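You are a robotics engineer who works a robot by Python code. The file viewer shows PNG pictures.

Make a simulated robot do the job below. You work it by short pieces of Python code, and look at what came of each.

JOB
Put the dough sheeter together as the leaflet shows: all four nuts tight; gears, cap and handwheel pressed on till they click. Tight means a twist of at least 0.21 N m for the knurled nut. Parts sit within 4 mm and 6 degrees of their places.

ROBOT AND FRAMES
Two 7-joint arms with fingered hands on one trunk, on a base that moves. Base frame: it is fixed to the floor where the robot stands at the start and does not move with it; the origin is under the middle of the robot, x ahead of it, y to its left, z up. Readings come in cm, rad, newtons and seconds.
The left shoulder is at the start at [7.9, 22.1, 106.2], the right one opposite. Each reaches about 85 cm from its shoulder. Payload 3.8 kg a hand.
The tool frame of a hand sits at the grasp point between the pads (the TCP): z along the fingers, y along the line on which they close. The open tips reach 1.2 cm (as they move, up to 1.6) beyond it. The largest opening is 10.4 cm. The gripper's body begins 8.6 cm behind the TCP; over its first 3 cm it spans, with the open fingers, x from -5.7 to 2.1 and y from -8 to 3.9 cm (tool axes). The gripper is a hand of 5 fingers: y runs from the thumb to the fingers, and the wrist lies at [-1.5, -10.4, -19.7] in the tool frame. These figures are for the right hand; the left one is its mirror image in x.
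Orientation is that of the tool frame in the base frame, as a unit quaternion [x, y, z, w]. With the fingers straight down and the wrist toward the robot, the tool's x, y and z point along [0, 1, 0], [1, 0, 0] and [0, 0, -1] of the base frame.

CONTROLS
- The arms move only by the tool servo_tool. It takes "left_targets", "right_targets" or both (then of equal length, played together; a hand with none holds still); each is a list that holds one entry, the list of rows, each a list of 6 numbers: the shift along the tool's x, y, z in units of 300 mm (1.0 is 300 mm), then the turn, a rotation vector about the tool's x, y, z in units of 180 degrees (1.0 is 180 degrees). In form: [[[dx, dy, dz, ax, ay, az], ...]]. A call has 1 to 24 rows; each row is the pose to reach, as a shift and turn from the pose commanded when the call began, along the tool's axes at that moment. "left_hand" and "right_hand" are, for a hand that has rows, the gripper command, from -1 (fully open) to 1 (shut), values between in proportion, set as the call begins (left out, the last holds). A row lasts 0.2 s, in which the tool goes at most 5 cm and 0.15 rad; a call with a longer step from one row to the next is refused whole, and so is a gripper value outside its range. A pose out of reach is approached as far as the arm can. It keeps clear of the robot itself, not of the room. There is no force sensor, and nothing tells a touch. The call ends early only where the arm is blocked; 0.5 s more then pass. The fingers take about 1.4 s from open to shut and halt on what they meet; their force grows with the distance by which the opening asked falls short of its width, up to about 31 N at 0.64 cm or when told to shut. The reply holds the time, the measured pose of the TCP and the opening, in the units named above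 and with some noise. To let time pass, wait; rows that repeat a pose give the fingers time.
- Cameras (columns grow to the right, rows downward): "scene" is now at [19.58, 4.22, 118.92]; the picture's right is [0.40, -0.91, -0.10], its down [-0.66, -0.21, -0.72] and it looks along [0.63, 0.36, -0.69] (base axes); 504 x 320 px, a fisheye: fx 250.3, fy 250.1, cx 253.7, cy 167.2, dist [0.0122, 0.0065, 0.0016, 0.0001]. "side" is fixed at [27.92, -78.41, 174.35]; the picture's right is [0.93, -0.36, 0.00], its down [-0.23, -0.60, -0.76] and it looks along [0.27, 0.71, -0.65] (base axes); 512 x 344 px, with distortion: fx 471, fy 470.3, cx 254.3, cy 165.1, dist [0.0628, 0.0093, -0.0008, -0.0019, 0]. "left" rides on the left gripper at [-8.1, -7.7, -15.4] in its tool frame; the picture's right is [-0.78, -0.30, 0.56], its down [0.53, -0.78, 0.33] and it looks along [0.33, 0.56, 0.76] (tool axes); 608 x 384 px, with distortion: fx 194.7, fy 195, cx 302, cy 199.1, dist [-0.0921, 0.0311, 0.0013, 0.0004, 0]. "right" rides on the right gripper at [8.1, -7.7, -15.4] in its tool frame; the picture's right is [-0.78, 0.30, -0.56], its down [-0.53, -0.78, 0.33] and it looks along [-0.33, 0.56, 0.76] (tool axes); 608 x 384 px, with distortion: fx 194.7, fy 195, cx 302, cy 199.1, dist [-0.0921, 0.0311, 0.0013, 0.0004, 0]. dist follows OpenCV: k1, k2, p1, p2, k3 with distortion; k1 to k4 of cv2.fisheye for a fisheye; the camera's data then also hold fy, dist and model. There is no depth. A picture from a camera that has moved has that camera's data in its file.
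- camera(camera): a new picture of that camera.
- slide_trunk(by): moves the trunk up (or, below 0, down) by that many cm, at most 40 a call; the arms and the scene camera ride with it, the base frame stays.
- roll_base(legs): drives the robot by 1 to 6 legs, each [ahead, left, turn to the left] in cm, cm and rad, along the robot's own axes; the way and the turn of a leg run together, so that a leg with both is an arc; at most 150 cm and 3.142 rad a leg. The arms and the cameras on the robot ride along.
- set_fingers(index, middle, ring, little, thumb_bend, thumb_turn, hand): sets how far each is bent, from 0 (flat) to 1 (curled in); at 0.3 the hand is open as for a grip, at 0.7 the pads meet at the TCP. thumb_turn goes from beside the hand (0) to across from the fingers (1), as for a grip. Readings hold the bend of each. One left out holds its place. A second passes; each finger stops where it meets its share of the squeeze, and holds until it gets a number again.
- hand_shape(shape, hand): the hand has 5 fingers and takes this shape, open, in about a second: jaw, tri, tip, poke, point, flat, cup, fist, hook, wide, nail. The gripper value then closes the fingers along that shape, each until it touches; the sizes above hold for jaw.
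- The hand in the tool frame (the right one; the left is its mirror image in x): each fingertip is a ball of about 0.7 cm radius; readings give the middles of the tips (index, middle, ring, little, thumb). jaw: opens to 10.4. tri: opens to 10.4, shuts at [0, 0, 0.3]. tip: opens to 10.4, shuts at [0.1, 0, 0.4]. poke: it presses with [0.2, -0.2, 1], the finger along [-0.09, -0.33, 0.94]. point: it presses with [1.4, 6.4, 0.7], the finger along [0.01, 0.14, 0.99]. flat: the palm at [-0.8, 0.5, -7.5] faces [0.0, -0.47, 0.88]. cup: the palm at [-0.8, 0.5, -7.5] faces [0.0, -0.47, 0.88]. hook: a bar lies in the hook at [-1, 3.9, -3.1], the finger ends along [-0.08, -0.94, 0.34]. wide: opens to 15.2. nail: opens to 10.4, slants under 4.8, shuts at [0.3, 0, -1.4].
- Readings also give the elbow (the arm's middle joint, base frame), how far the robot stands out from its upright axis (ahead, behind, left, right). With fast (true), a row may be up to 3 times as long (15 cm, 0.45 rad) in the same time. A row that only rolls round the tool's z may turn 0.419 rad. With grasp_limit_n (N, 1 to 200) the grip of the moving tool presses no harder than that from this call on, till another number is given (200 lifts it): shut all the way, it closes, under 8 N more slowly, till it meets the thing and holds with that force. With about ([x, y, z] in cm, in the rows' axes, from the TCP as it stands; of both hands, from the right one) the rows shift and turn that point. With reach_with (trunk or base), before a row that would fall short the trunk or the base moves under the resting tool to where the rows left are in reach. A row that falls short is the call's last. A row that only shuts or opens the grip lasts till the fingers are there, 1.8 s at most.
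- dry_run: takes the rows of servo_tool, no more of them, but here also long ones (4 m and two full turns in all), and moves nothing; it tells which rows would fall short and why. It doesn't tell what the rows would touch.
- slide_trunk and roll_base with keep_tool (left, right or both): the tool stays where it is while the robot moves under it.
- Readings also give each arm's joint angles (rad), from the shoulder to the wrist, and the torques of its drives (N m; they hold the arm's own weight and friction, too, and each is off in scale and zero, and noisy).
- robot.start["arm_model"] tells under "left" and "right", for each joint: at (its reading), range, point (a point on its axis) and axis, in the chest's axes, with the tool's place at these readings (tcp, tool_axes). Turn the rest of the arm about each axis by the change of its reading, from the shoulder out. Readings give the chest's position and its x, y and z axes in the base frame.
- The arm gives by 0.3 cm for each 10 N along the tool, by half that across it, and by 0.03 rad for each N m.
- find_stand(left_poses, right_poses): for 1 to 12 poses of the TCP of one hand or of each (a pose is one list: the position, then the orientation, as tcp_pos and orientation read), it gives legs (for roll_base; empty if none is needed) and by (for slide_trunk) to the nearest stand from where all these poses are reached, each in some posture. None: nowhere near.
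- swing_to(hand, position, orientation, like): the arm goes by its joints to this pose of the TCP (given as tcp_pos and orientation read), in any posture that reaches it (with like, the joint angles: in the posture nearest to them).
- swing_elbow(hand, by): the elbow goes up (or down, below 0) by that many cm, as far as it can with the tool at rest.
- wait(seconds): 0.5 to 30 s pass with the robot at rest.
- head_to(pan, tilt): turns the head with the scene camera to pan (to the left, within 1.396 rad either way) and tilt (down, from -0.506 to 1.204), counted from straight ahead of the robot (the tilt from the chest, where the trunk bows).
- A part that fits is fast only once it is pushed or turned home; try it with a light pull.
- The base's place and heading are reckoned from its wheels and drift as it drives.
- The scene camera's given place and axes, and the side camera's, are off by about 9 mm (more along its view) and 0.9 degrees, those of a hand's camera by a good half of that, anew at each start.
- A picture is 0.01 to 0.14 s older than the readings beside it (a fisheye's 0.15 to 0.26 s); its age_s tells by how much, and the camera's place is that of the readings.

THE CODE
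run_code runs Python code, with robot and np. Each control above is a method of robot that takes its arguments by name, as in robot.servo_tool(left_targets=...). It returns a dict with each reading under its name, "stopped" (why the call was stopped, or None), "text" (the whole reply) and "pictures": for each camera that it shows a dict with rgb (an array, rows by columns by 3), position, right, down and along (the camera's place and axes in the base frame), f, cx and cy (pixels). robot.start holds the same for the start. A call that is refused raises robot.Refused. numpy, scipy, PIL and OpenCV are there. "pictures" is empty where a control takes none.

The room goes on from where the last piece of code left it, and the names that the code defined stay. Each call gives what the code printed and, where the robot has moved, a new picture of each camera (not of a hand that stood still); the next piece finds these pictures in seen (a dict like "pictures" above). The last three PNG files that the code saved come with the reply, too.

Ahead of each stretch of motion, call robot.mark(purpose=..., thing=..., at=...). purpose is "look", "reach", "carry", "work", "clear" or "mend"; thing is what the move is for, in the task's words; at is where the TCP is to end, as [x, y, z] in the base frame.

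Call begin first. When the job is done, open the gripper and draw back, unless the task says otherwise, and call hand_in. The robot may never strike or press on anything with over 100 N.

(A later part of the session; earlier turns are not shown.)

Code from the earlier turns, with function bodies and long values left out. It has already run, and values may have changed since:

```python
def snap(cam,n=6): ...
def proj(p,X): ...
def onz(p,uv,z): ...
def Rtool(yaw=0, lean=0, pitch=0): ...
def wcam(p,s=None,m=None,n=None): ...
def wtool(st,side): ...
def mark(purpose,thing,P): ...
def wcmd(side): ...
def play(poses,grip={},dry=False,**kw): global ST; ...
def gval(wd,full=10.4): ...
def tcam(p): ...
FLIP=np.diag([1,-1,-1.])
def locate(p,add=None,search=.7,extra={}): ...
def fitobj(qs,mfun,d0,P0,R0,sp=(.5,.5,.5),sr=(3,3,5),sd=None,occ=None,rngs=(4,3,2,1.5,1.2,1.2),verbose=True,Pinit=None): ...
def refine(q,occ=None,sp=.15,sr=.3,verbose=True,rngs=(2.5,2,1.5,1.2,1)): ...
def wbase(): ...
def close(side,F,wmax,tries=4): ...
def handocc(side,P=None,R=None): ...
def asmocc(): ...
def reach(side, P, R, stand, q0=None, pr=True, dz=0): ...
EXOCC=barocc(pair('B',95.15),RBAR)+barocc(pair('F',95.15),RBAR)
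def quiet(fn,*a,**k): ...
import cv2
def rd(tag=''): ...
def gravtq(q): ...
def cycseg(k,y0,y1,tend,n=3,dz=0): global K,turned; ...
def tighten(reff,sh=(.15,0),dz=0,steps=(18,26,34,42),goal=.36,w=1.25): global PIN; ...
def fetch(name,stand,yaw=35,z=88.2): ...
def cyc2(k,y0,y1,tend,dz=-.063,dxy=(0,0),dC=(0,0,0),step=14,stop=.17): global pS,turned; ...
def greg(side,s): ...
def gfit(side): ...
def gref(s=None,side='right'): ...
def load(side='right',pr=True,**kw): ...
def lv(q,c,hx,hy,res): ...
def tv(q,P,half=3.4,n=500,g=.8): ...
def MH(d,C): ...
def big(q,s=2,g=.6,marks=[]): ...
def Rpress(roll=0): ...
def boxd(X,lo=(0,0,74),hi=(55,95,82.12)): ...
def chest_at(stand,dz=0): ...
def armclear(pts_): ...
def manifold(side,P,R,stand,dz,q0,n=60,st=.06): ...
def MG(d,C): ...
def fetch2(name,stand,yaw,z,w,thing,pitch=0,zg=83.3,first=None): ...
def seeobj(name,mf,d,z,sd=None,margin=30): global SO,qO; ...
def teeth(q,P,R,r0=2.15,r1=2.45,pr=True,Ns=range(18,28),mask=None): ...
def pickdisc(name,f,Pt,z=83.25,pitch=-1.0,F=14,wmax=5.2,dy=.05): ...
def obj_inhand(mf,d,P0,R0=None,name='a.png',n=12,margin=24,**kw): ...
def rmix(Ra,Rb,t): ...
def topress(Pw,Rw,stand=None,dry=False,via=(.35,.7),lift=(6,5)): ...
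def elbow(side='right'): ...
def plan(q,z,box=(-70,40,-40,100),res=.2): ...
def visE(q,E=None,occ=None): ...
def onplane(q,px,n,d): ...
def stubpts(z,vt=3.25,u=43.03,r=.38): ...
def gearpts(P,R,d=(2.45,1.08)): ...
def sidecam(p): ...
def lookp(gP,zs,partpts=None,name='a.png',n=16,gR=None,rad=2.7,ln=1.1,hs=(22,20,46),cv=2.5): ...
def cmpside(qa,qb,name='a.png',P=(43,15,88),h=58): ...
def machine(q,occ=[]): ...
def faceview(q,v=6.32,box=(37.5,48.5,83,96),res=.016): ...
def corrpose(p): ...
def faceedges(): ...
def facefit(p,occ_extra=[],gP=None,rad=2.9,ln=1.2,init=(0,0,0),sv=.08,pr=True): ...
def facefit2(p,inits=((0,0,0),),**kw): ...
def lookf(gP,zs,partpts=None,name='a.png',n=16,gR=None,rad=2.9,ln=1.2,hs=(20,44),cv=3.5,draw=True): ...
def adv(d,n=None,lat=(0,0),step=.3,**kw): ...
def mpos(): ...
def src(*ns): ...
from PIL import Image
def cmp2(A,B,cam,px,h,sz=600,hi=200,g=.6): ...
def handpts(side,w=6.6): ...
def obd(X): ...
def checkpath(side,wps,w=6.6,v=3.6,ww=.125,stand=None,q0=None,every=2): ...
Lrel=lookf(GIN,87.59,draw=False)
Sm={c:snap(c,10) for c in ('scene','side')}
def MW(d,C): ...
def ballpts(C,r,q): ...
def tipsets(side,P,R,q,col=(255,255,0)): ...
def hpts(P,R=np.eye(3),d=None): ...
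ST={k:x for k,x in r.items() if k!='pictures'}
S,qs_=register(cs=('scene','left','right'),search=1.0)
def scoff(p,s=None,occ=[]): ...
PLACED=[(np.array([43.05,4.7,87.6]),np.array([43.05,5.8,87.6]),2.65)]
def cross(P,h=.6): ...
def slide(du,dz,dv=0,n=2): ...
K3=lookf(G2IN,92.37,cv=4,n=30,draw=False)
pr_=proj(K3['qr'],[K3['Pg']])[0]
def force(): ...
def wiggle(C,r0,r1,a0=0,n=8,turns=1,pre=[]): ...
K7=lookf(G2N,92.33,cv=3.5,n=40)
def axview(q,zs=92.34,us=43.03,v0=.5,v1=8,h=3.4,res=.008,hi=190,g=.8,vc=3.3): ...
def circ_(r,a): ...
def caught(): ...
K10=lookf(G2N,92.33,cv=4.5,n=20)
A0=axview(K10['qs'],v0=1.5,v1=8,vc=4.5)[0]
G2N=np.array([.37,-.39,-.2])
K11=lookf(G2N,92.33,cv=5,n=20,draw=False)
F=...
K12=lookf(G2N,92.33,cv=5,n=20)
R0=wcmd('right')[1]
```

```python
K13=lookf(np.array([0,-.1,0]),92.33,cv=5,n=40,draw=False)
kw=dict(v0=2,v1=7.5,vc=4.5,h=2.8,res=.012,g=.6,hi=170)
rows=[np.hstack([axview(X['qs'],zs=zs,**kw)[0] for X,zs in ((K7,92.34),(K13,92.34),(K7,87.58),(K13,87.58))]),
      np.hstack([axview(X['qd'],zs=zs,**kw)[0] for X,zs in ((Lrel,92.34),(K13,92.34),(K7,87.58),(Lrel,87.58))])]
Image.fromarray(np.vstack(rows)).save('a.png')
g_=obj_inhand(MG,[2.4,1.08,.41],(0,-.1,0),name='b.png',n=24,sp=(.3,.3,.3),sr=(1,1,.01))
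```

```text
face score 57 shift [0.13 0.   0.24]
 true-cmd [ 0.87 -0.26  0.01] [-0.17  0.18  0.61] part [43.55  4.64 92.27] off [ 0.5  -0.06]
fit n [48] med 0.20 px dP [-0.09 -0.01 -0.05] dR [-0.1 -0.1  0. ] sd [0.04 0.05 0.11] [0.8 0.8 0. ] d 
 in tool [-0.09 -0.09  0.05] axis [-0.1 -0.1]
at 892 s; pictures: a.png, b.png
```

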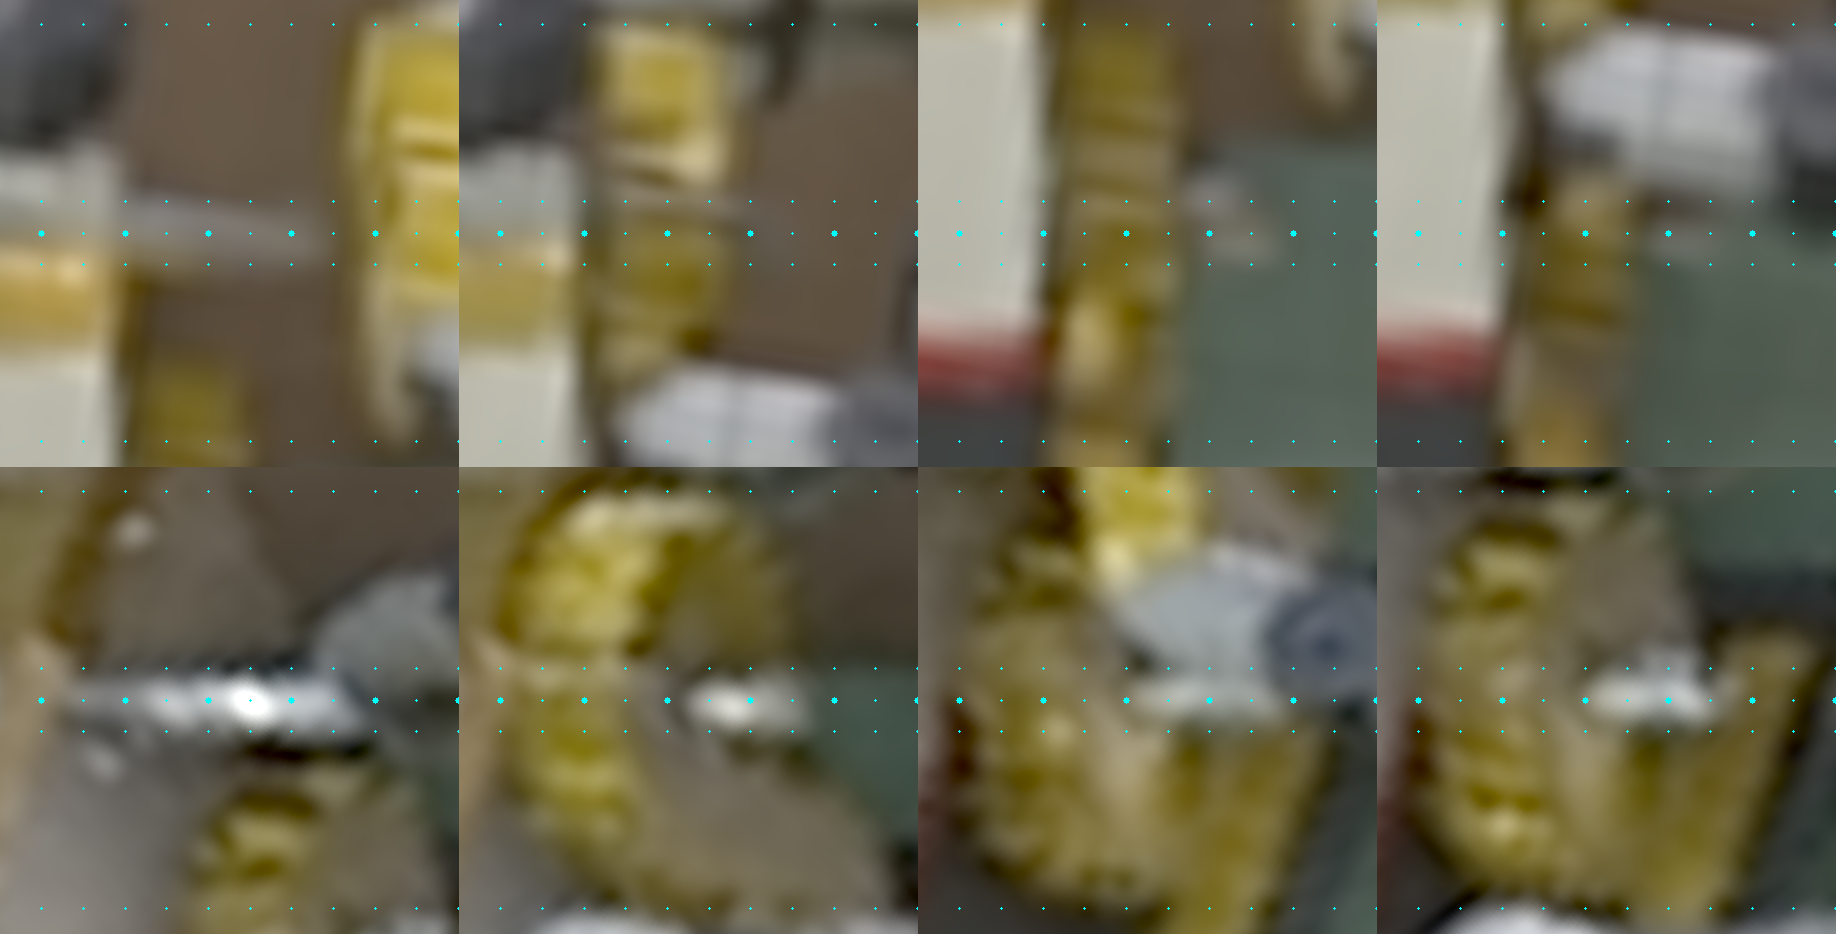

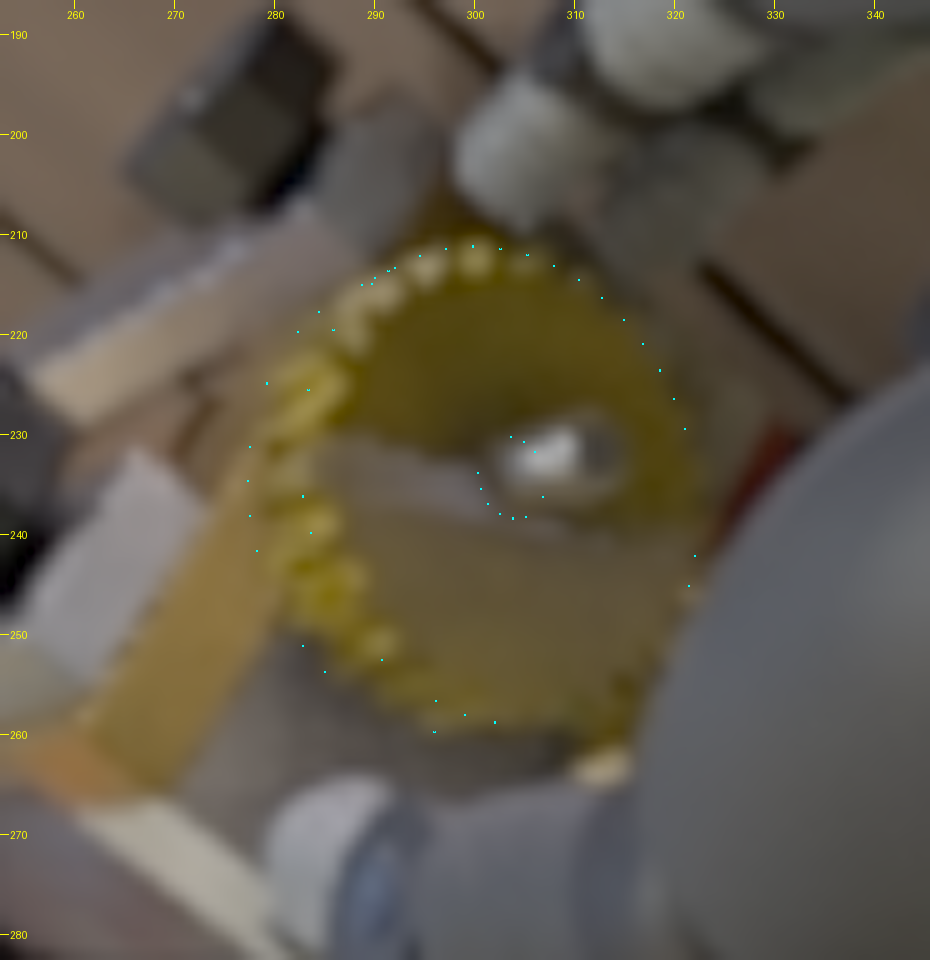

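```python
mark('work','second gear (light pull)',[42.8,4.0,92.2])
close('right',14,5.0); force()
Kc=lookf(np.array([0,-.2,.05]),92.33,cv=5,n=12,draw=False)
F=adv(-.5,lat=(0,-.06))
F=adv(-.35)
Kp=lookf(np.array([0,-.2,.05]),92.33,cv=5,n=12,draw=False)
Image.fromarray(np.vstack([cmp2(Kc,Kp,'right',pr_,32),cmp2(Kc,Kp,'scene',proj(Kp['qs'],[[43.1,7,91.5]])[0],26),cmp2(Kc,Kp,'side',proj(Kp['qd'],[[43.1,5,92.3]])[0],18)])).save('a.png')
```

```text
right t 893.0 P [42.82  4.7  92.33] err [ 0.04 -0.2   0.06] [ 0.2 -0.1  0. ] w 3.91 q [ 0.84  0.22 -0.11  1.15  1.81 -0.9   0.  ]
[[0.9, 2.52, 0.39], [-0.74, 2.71, 0.34], [-2.52, -0.67, -5.75], [-3.59, -0.72, -6.48], [0.03, -2.8, 0.24]]
   t 893.0 cmd [42.78  4.9  92.27] err [ 0.04 -0.2   0.06] F [0.3 0.4 0. ]
 face score 63 shift [-0.39  0.    0.18]
 true-cmd [ 0.35 -0.23 -0.07] [-0.19  0.24  0.59] part [42.93  4.72 92.16] off [-0.12 -0.17]
 893.8 y  -0 z92.21 e[ 0.13 -0.06  0.24] w3.76 (0.90 2.52 0.39) (-0.90 2.56 0.39) (0.16 -2.70 0.31) [16.6, 5.0, 5.75, 4.6, 0.62, 0.49, -0.14]
   cmd [42.78  4.4  92.21] err [-0.08  0.24  0.12] F world [-0.5 -5.5 -2.2] M [ 0.01 -0.01  0.01]
 894.6 y  -0 z92.21 e[-0.06 -0.06 -0.28] w3.76 (0.90 2.52 0.39) (-0.90 2.56 0.39) (0.16 -2.70 0.31) [16.57, 2.69, 3.5, 5.76, 0.77, -0.1, -0.16]
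   cmd [42.77  4.05 92.21] err [-0.05 -0.28 -0.07] F world [-1.3 -0.6 -1.4] M [-0.   -0.    0.01]
 face score 60 shift [-0.3   0.01  0.05]
 true-cmd [ 0.33 -0.32 -0.08] [-0.18  0.32  0.37] part [42.9   3.78 92.09] off [-0.15 -0.24]
at 895 s; pictures: scene, right, side, a.png
```

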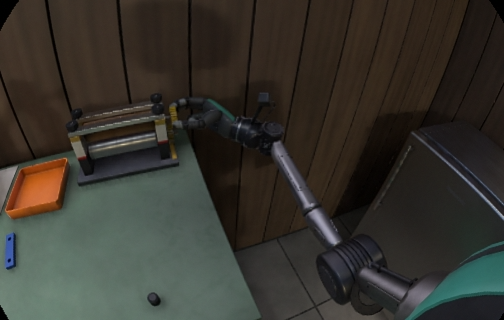

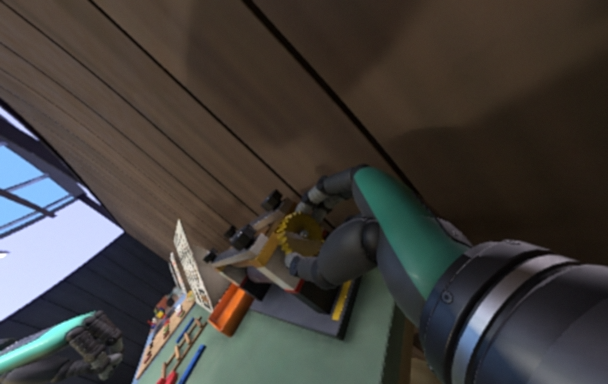

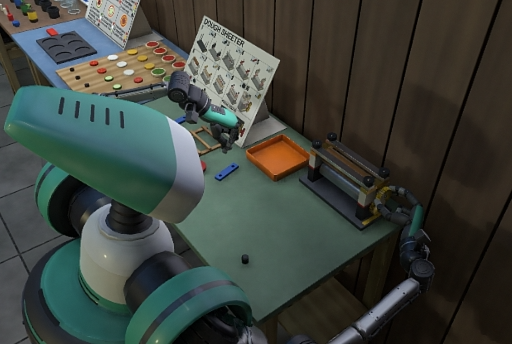

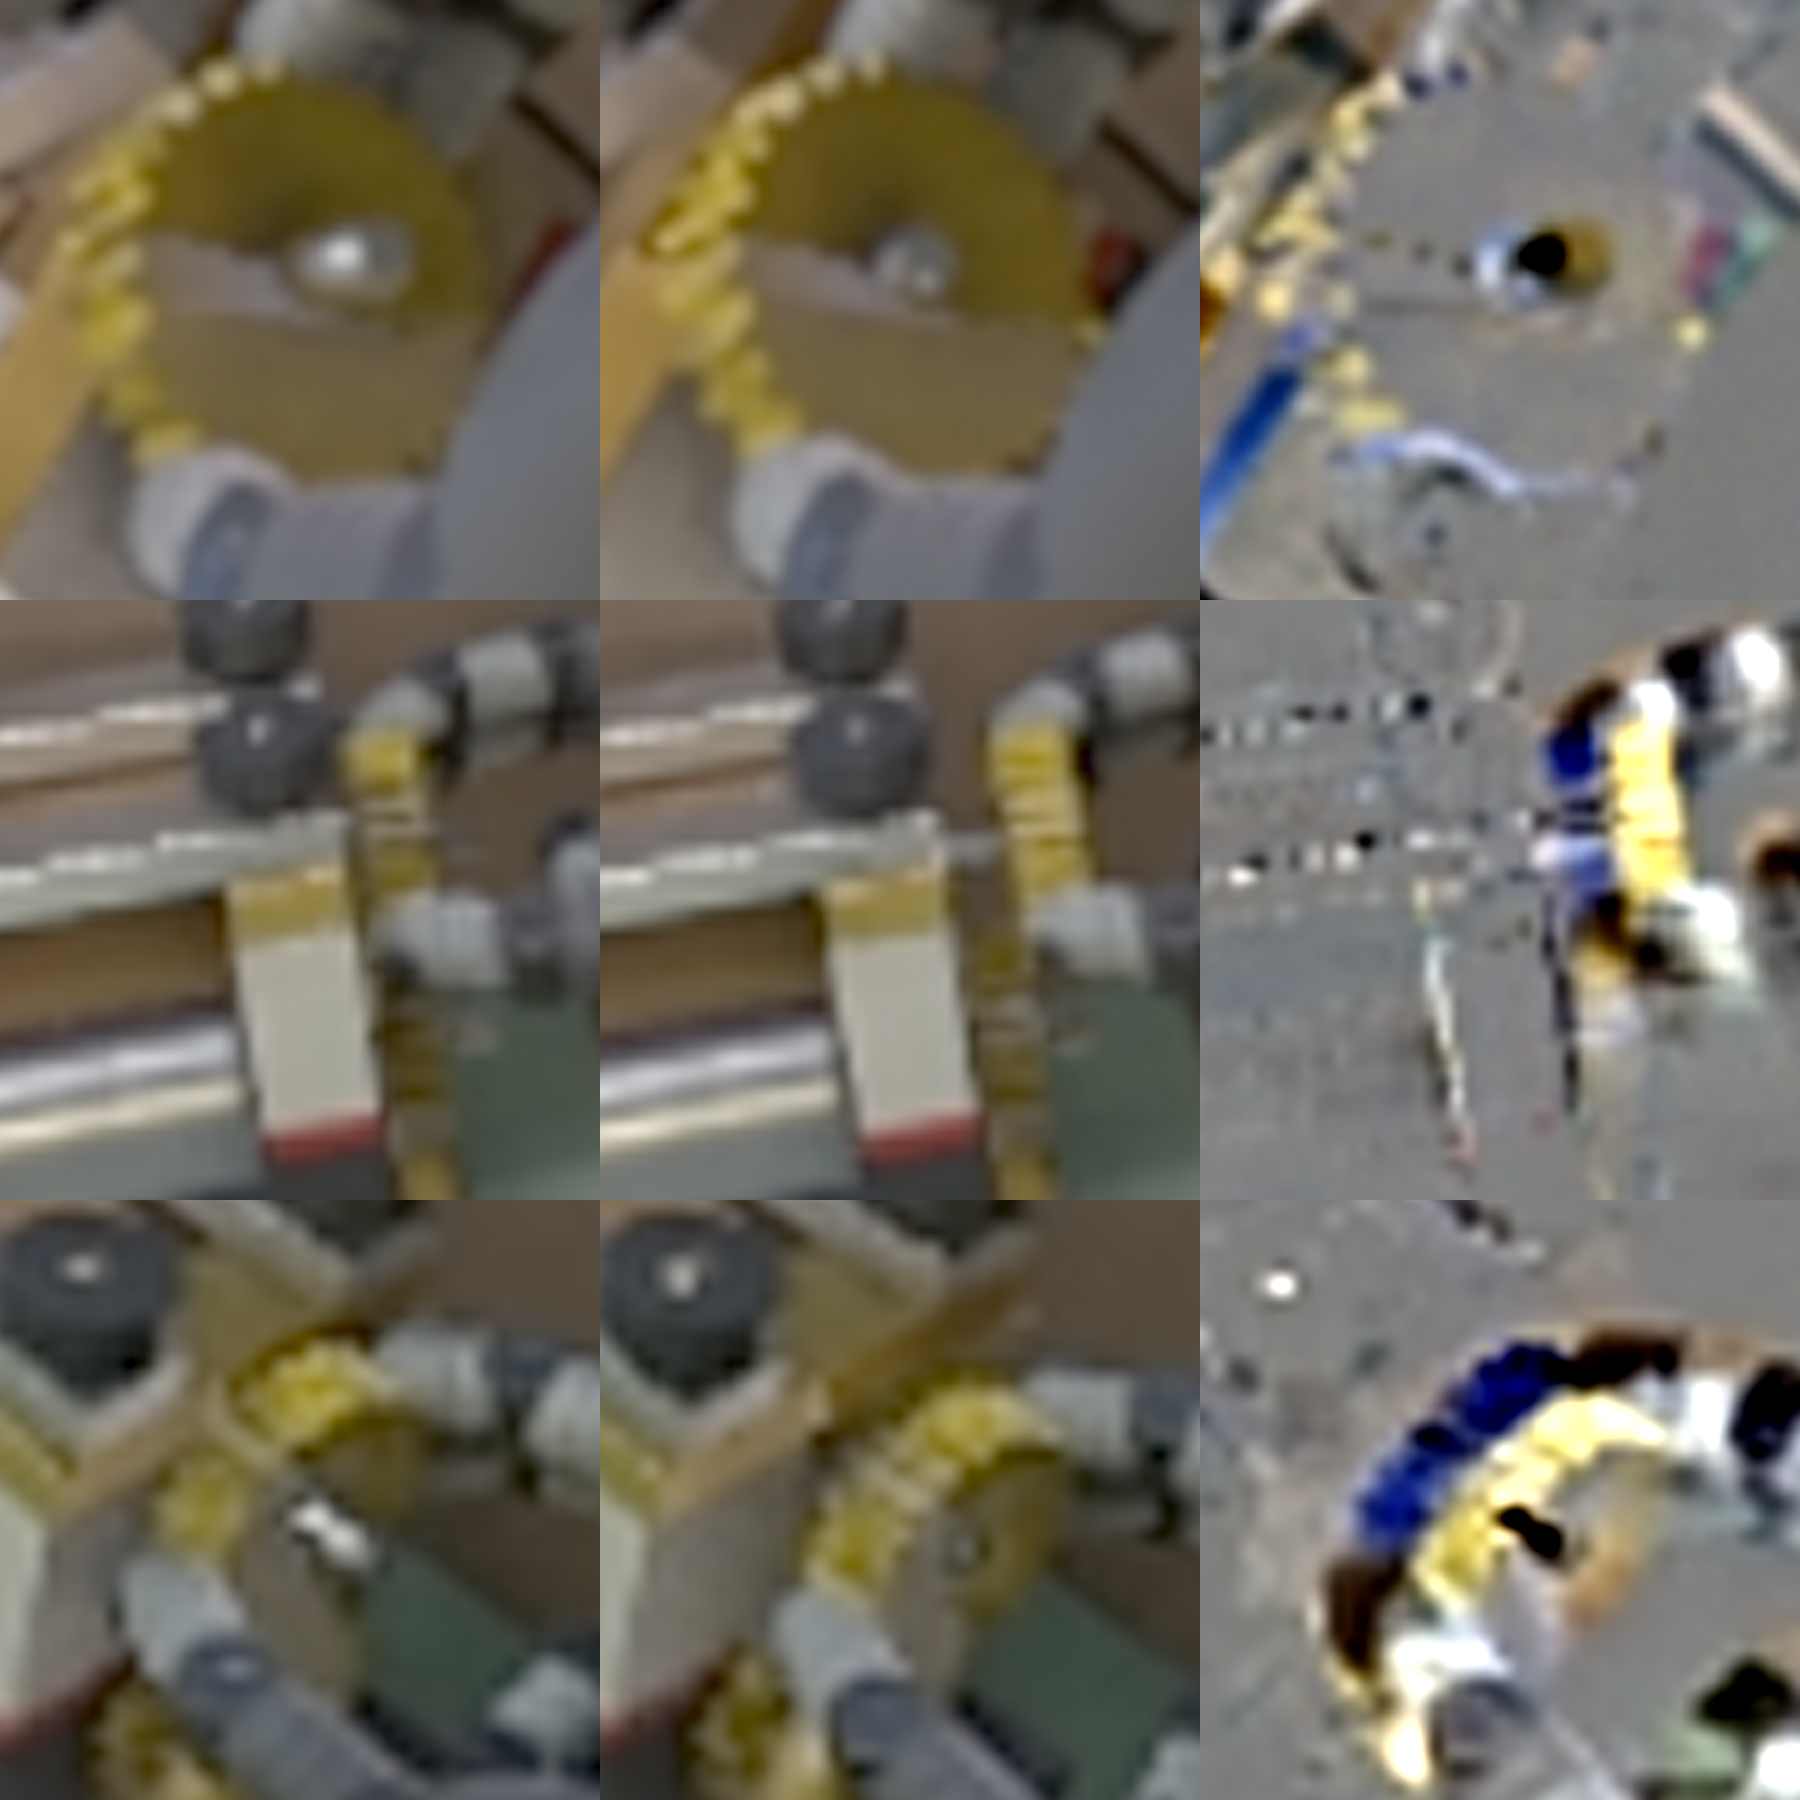

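```python
def strip2(X,c,zs,v0,v1,h=1.6,res=.02,**k): return axview(X[c],zs=zs,v0=v0,v1=v1,h=h,res=res,vc=(v0+v1)/2,**k)[0]
seq=[('Lrel',Lrel),('K3',K3),('K7',K7),('K10',K10),('K11',K11),('K12',K12),('K13',K13),('Kc',Kc),('Kp',Kp)]
rows=[]
for n_,X in seq:
    r_=np.hstack([strip2(X,'qs',91.3,22.5,27,g=.5,hi=150),strip2(X,'qs',91.3,6,10.5,g=.5,hi=150),strip2(X,'qs',88.0,22.5,27,g=.6),strip2(X,'qs',88.0,3,10.5,g=.6),strip2(X,'qd',94.2,22.5,27,g=.6),strip2(X,'qd',92.3,2,7,g=.6)]).copy()
    cv2.putText(r_,n_,(2,18),0,.6,(255,255,255),2); rows.append(r_)
Image.fromarray(np.vstack(rows)).save('a.png')
```

```text
at 895 s; pictures: a.png
```

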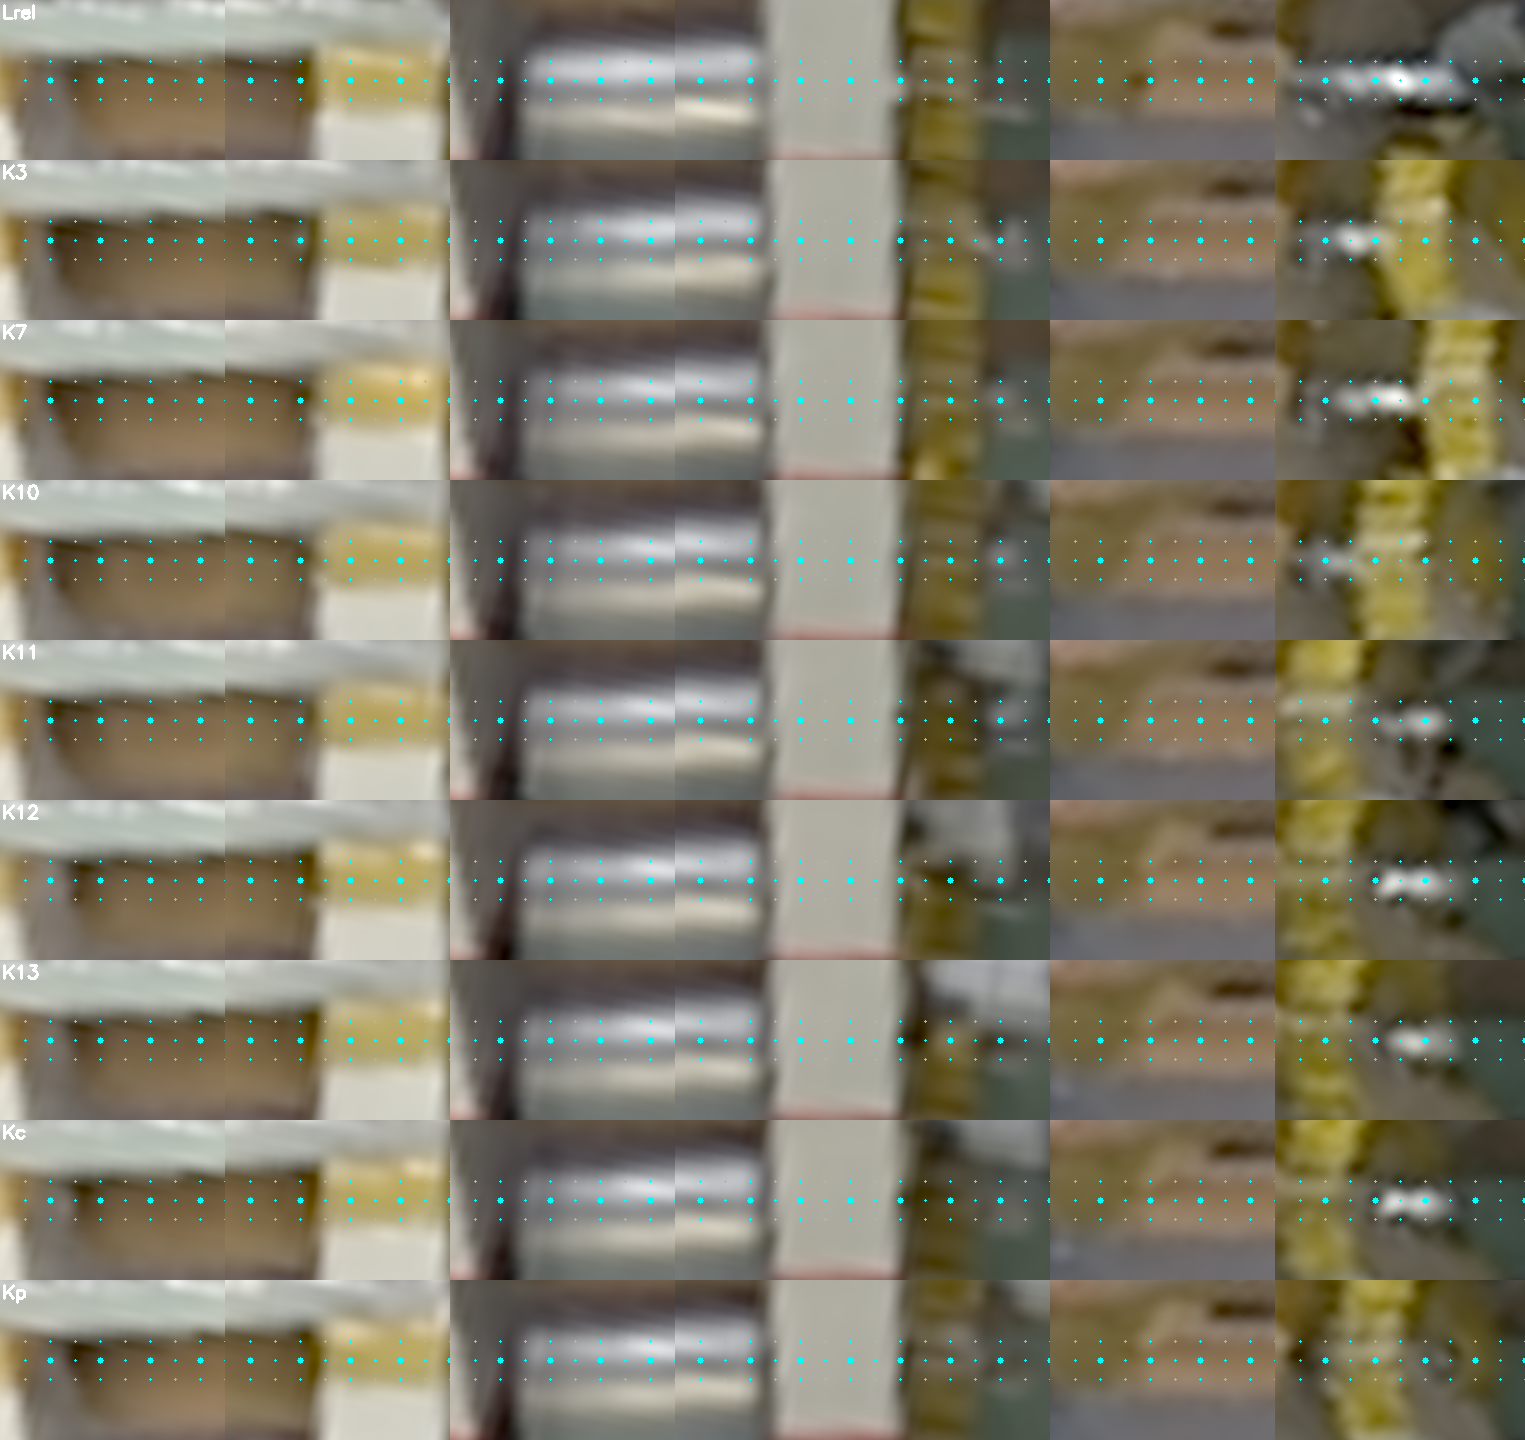

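```python
mark('work','second gear (press home again)',[42.85,5.0,92.27])
F=adv(.9,lat=(.07,.07))
KK=[]
def snapK(): 
    S_={c:snap(c,8) for c in ('right','scene','side')}
    return dict(S=S_,qs=refine(wcam(S_['scene']),asmocc()+EXOCC+handocc('right',*wtool(ST,'right'))+PLACED+[(np.array([43,3.5,92.3]),np.array([43,5.9,92.3]),2.8)],sp=.3,sr=.3,verbose=False),qd=dict(K13['qd'],f32=S_['side']['f32']))
KK.append(snapK())
for i in range(5):
    F=adv(.22); KK.append(snapK())
    if F[1]>10.5: break
def rowimg(X,zs=92.3): 
    return np.hstack([strip2(X,'qs',91.3,22.5,27,g=.5,hi=150),strip2(X,'qs',zs,2,7,g=.6),strip2(X,'qd',zs,2,7,g=.6),cmp2(X,X,'right',pr_,14,sz=160)[:,:160]])
Image.fromarray(np.vstack([rowimg(X) for X in [Kc,Kp]+KK])).save('a.png')
```

```text
895.5 y  -0 z92.28 e[-0.05 -0.03 -0.15] w3.76 (0.90 2.52 0.39) (-0.90 2.56 0.39) (-0.08 -2.79 0.30) [18.42, 1.18, 3.41, 6.55, 0.99, 0.11, -0.11]
   cmd [42.85  4.95 92.28] err [-0.02 -0.15 -0.05] F world [1.1 2.1 0.6] M [ 0.   -0.01 -0.01]
 896.2 y  -0 z92.28 e[-0.11  0.09 -0.17] w3.76 (0.90 2.52 0.39) (-0.90 2.56 0.39) (-0.08 -2.79 0.30) [18.16, 1.55, 3.38, 5.94, 0.9, 0.08, -0.13]
   cmd [42.85  5.17 92.28] err [ 0.11 -0.17 -0.09] F world [ 0.9  1.5 -0.2] M [ 0.01 -0.   -0.  ]
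 896.8 y  -0 z92.28 e[-0.07  0.04 -0.27] w3.76 (0.90 2.52 0.39) (-0.90 2.56 0.39) (-0.08 -2.79 0.30) [17.97, 0.32, 2.17, 5.84, 0.72, -0.2, -0.22]
   cmd [42.85  5.39 92.28] err [ 0.05 -0.27 -0.06] F world [ 1.1  4.3 -0.9] M [ 0.01 -0.   -0.06]
 897.4 y  -0 z92.28 e[ 0.07  0.05 -0.51] w3.78 (0.90 2.52 0.39) (-0.90 2.56 0.39) (-0.08 -2.79 0.30) [17.52, -0.29, 1.61, 5.6, 0.6, -0.4, -0.26]
   cmd [42.86  5.61 92.28] err [ 0.04 -0.51  0.08] F world [ 0.9  5.4 -1.6] M [ 0.01  0.   -0.06]
 898.2 y  -0 z92.28 e[ 0.08  0.07 -0.69] w3.78 (0.90 2.52 0.39) (-0.90 2.56 0.39) (-0.08 -2.79 0.30) [17.9, -1.72, 0.52, 6.2, 0.65, -0.72, -0.22]
   cmd [42.86  5.83 92.28] err [ 0.05 -0.69  0.09] F world [ 0.7  8.3 -0.9] M [ 0.01 -0.   -0.  ]
 899.1 y  -0 z92.28 e[ 0.19  0.1  -0.81] w3.33 (0.87 2.26 0.43) (-0.88 2.48 0.44) (0.09 -2.56 0.28) [16.39, -2.26, -0.99, 5.98, 0.36, -1.21, -0.31]
   cmd [42.86  6.05 92.28] err [ 0.07 -0.81  0.21] F world [-0.8 10.  -2.7] M [ 0.01 -0.   -0.01]
at 900 s; pictures: scene, right, side, a.png
```

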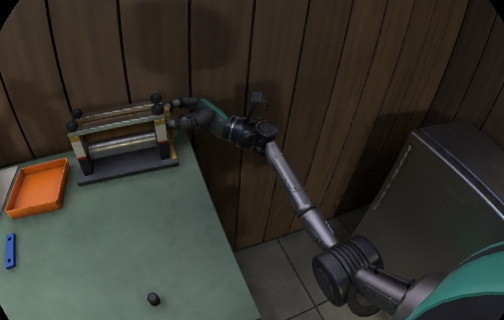

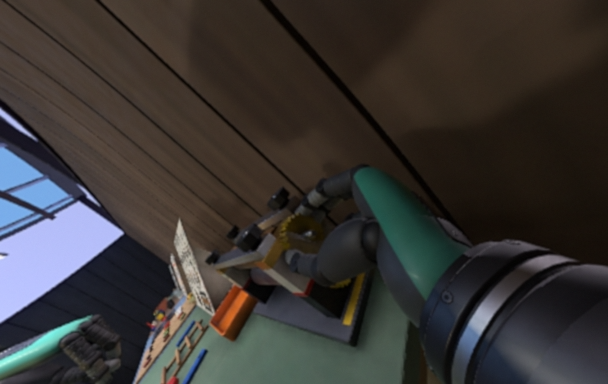

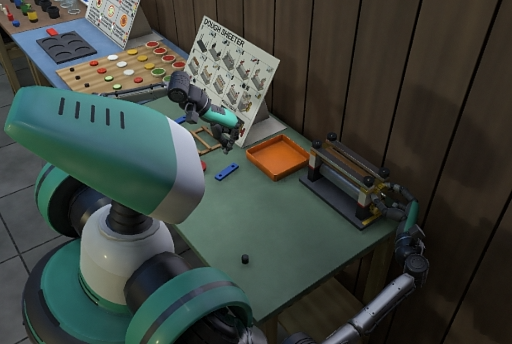

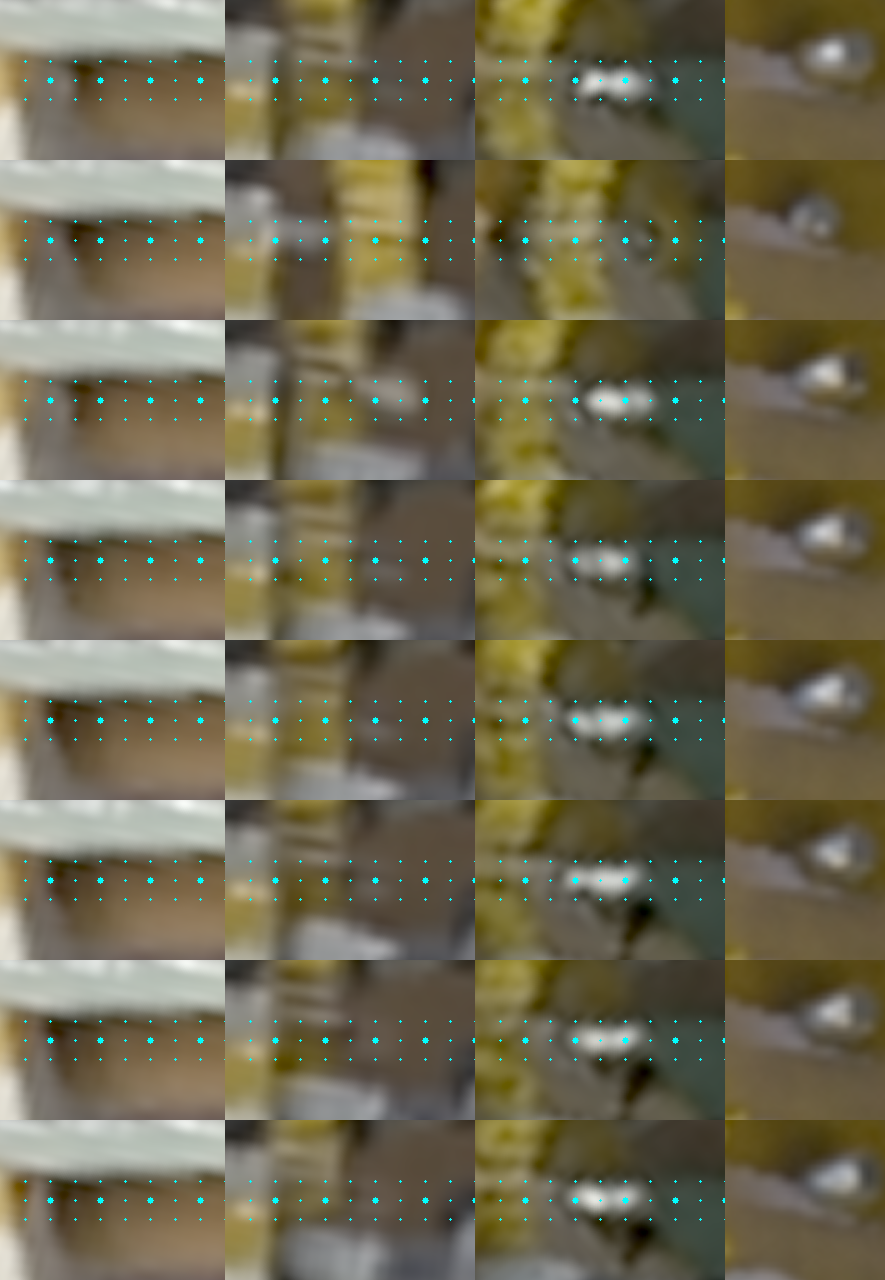

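```python
mark('work','second gear (light pull)',[42.85,4.6,92.27])
F=adv(-1.2,step=.4); KP=[snapK()]
for i in range(3):
    if F[1]<-3.0: break
    F=adv(-.16); KP.append(snapK())
Image.fromarray(np.vstack([rowimg(X) for X in [Kc,KK[-1]]+KP])).save('a.png')
```

```text
900.6 y  -0 z92.28 e[ 0.16 -0.18  0.08] w3.04 (0.87 2.06 0.40) (-0.92 2.44 0.41) (0.25 -2.26 0.39) [15.77, 3.24, 3.64, 4.17, 0.3, 0.04, -0.25]
   cmd [42.85  4.85 92.28] err [-0.2   0.08  0.13] F world [-0.2 -1.4 -3.8] M [ 0.01 -0.   -0.01]
 901.3 y  -0 z92.28 e[ 0.32 -0.01  0.1 ] w3.03 (0.87 2.06 0.40) (-0.92 2.44 0.41) (0.25 -2.26 0.39) [15.75, 4.93, 5.01, 3.78, 0.35, 0.46, -0.26]
   cmd [42.85  4.69 92.28] err [-0.07  0.1   0.31] F world [ 0.1 -4.8 -3.9] M [ 0.01  0.   -0.06]
at 901 s; pictures: scene, right, side, a.png
```

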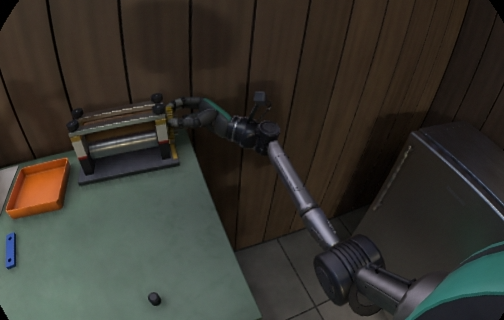

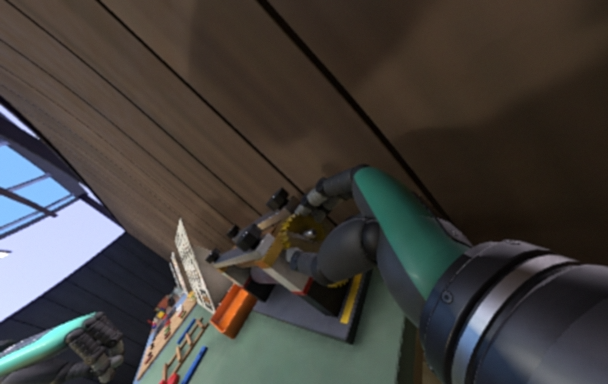

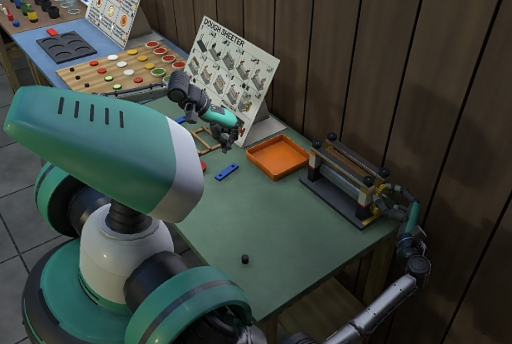

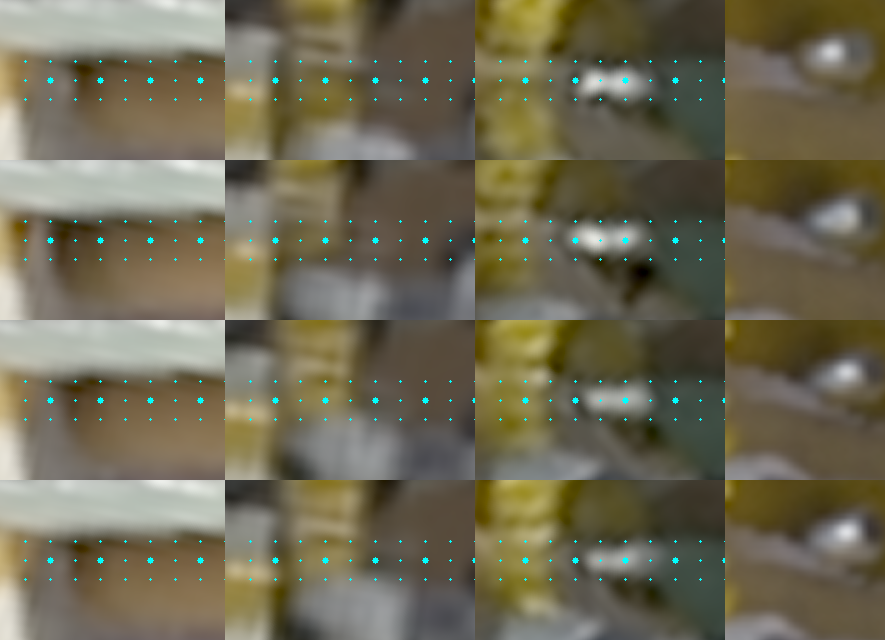

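```python
mark('clear','second gear',[42.8,-1,92.5])
R0=wcmd('right')[1]
quiet(play,{'right':[(np.array([42.82,4.85,92.35]),R0),(np.array([42.8,4.85,92.35]),R0),(np.array([42.8,4.8,92.35]),R0),(np.array([42.8,4.6,92.35]),R0)]},{'right':gval(6.2)},grasp_limit_n=200); rd()
Sn={c:snap(c,16) for c in ('scene','side','left')}
Image.fromarray(np.vstack([cmp2({'S':Sm},{'S':Sn},'side',(222,160),60),cmp2({'S':K13['S']},{'S':Sn},'side',proj(K13['qd'],[[43.1,5,90.3]])[0],22)])).save('a.png')
qL=locate(Sn['left']); print(qL['position'].round(1))
im=Sn['left']['f32']; m=(im[...,0]>1.8*im[...,1])&(im[...,0]>90)&(im[...,2]>.6*im[...,1]); m[:290]=0; ys,xs=np.where(m); print(xs.mean(),ys.mean(),onz(qL,[xs.mean(),ys.mean()],83.5))
```

```text
902.5 y  -0 z92.35 e[ 0.23 -0.06 -0.17] w5.89 (0.97 3.80 0.38) (-0.75 3.78 0.40) (-0.02 -3.69 0.25) [18.33, 1.78, 3.83, 5.96, 1.06, 0.11, -0.13]
 pnp left 3 med 0.07 max 0.3 [ 0.11 -0.05  0.07] [ 4.8 -5.6 -2. ]
[  8.   36.4 110.9]
356.18598195697433 326.5170020818876 [[11.443 47.55  83.5  ]]
at 902 s; pictures: scene, right, side, a.png
```

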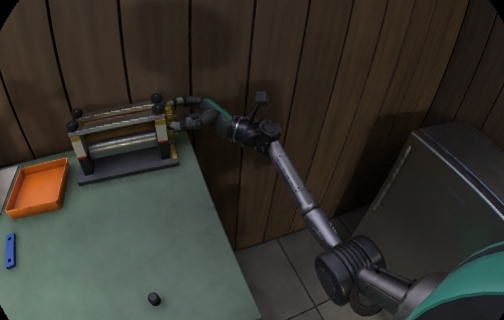

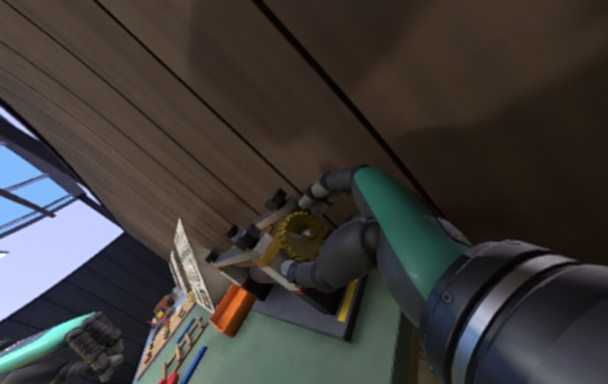

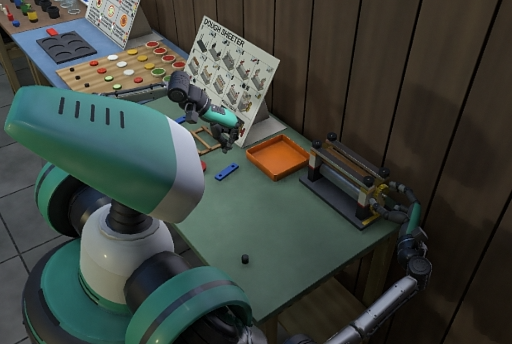

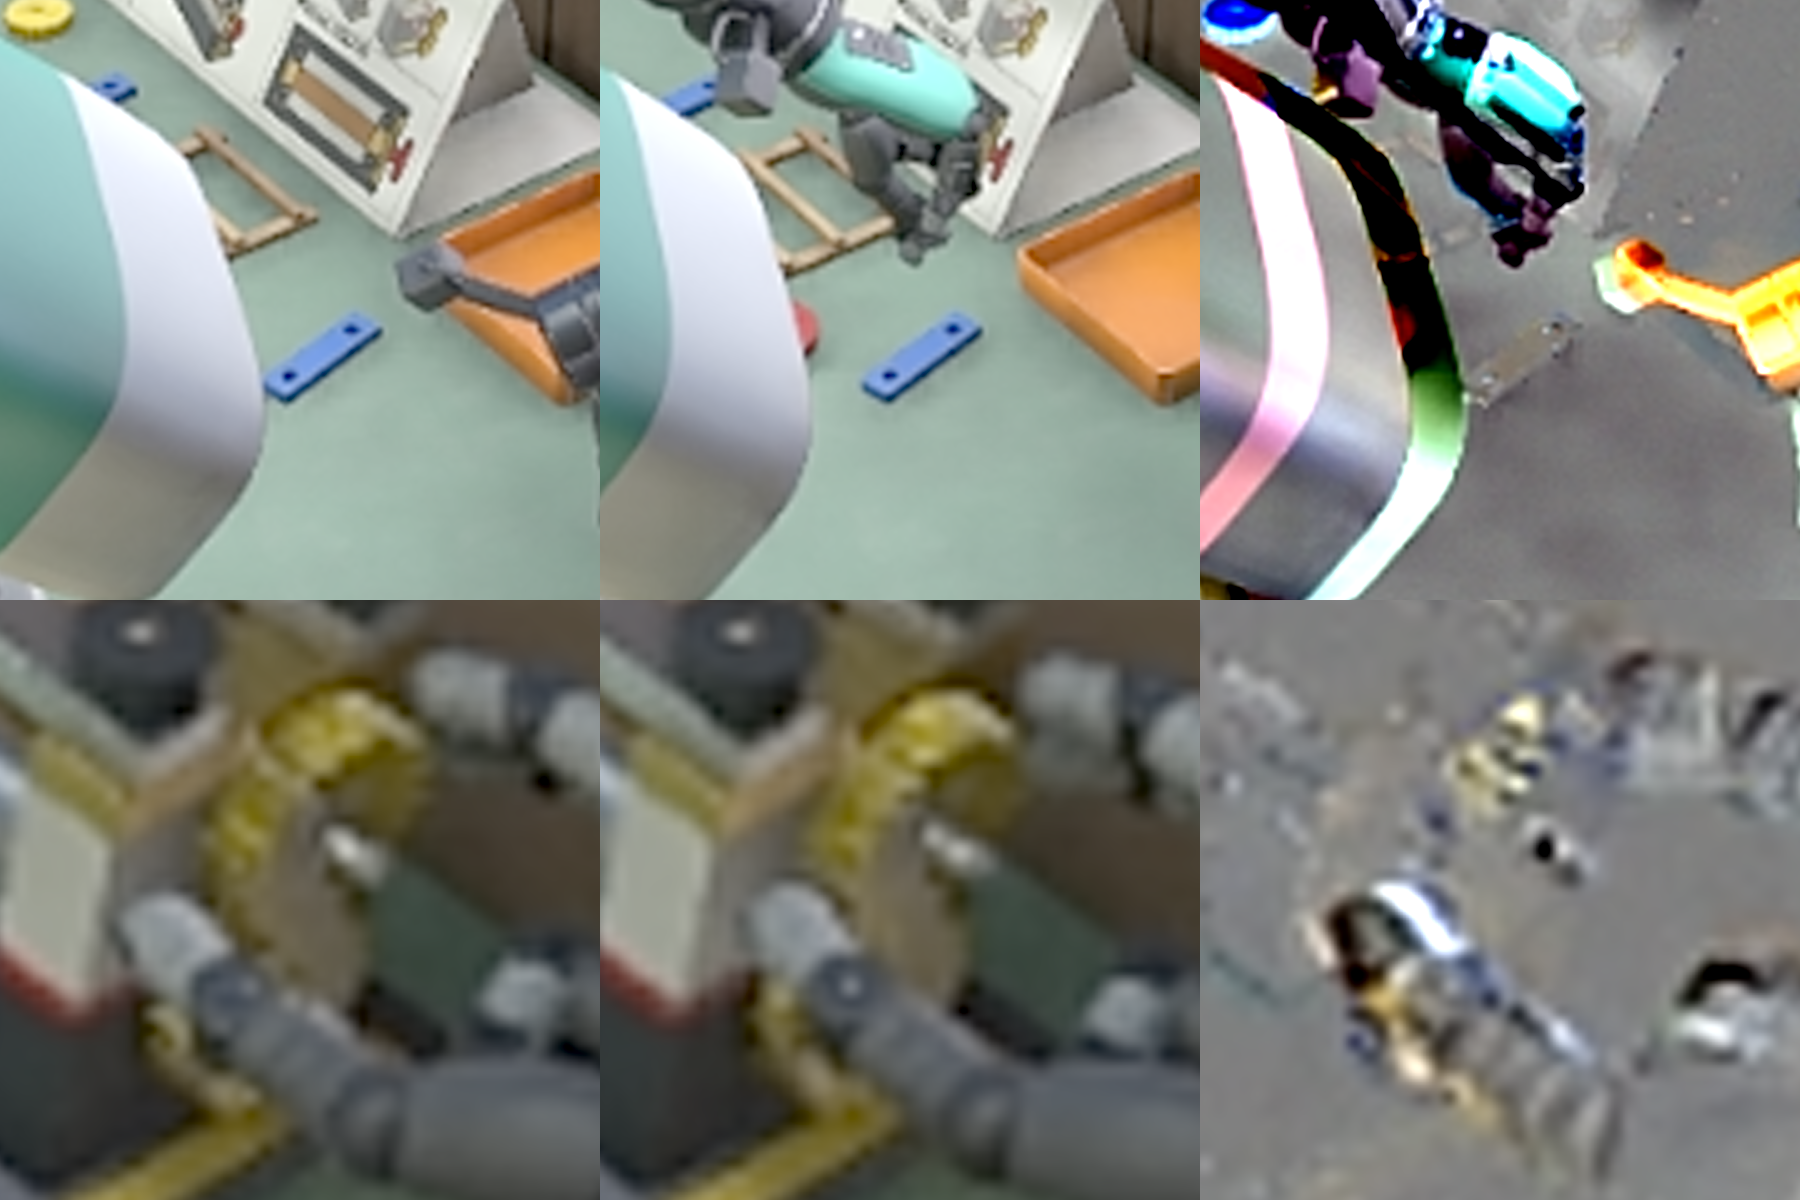

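```python
pOpen=snap('right',20); g_=obj_inhand(MG,[2.4,1.08,.41],(0,-.1,0),name=None,n=24,sp=(.3,.3,.3),sr=(1,1,.01)); Pm,Rm=wtool(ST,'right'); print('upper gear in measured-TCP frame',(Pm+Rm@g_['P']).round(2),'cmd',(wcmd('right')[0]+Rm@g_['P']).round(2))
f1=fitobj([tcam(Lrel['S']['right'])],MG,[2.4,1.08,.41],np.array([0,-.1,0.]),FLIP,occ=handocc('right'),sp=(.3,.3,.3),sr=(1,1,.01),rngs=(3,2,1.5,1.2,1)); print('G1 at release, earlier stand',(np.array([42.93,4.71,87.59])+Rm@f1['P']).round(2))
PC=np.array([7.1,15.1,83.5]); b=wbase(); stC=(b[0],b[1],np.degrees(b[2]))
for yaw in (45,60,75,90,105): reach('right',PC,Rtool(yaw),stC,q0=np.array([1.2,.84,-.64,2.18,.97,-1.76,.2]))
print(qs_['scene']['position'].round(1)); q_=wcam(Sn['scene']); 
im=Sn['scene']['f32'].mean(2); sub=im[285:315,140:170]; m=sub<sub.mean()*.6; ys,xs=np.where(m); print(xs.mean()+140,ys.mean()+285,onz(q_,[xs.mean()+140,ys.mean()+285],82.9))
```

```text
fit n [47] med 0.29 px dP [-0.11 -0.1  -0.19] dR [ 0.4 -0.   0. ] sd [0.05 0.07 0.13] [0.8 0.8 0. ] d 
 in tool [-0.11 -0.    0.19] axis [-0.   0.4]
upper gear in measured-TCP frame [42.72  4.63 92.46] cmd [42.82  4.79 92.24]
fit n [44] med 0.33 px dP [-0.16  0.09 -0.27] dR [0.2 0.1 0. ] sd [0.06 0.07 0.13] [0.9 0.8 0. ] d 
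G1 at release, earlier stand [42.77  4.98 87.4 ]
(np.float64(-26.510271344690402), np.float64(12.483977423384207), np.float64(1.0737767222337806)) [ 7.1 15.1 83.5] err 0.0 0.0 d 26 [ 1.29  0.69 -1.34  2.48  0.73 -1.42  0.92] elbow [  3. -25.  96.]
(np.float64(-26.510271344690402), np.float64(12.483977423384207), np.float64(1.0737767222337806)) [ 7.1 15.1 83.5] err 0.0 0.0 d 27 [ 1.19  0.72 -1.21  2.44  0.88 -1.3   0.55] elbow [  1. -27.  95.]
(np.float64(-26.510271344690402), np.float64(12.483977423384207), np.float64(1.0737767222337806)) [ 7.1 15.1 83.5] err 0.0 0.0 d 29 [ 1.15  0.73 -1.14  2.37  1.09 -1.24  0.2 ] elbow [  1. -27.  94.]
(np.float64(-26.510271344690402), np.float64(12.483977423384207), np.float64(1.0737767222337806)) [ 7.1 15.1 83.5] err 0.0 0.0 d 31 [ 1.17  0.71 -1.13  2.28  1.3  -1.22 -0.14] elbow [  1. -26.  95.]
(np.float64(-26.510271344690402), np.float64(12.483977423384207), np.float64(1.0737767222337806)) [ 7.1 15.1 83.5] err 0.0 0.0 d 34 [ 1.22  0.68 -1.15  2.18  1.5  -1.26 -0.46] elbow [  3. -25.  95.]
[ -7.8   8.7 120.8]
154.8279569892473 300.10752688172045 [[ 6.804 14.737 82.9  ]]
at 902 s; pictures: none, as the robot has not moved
```

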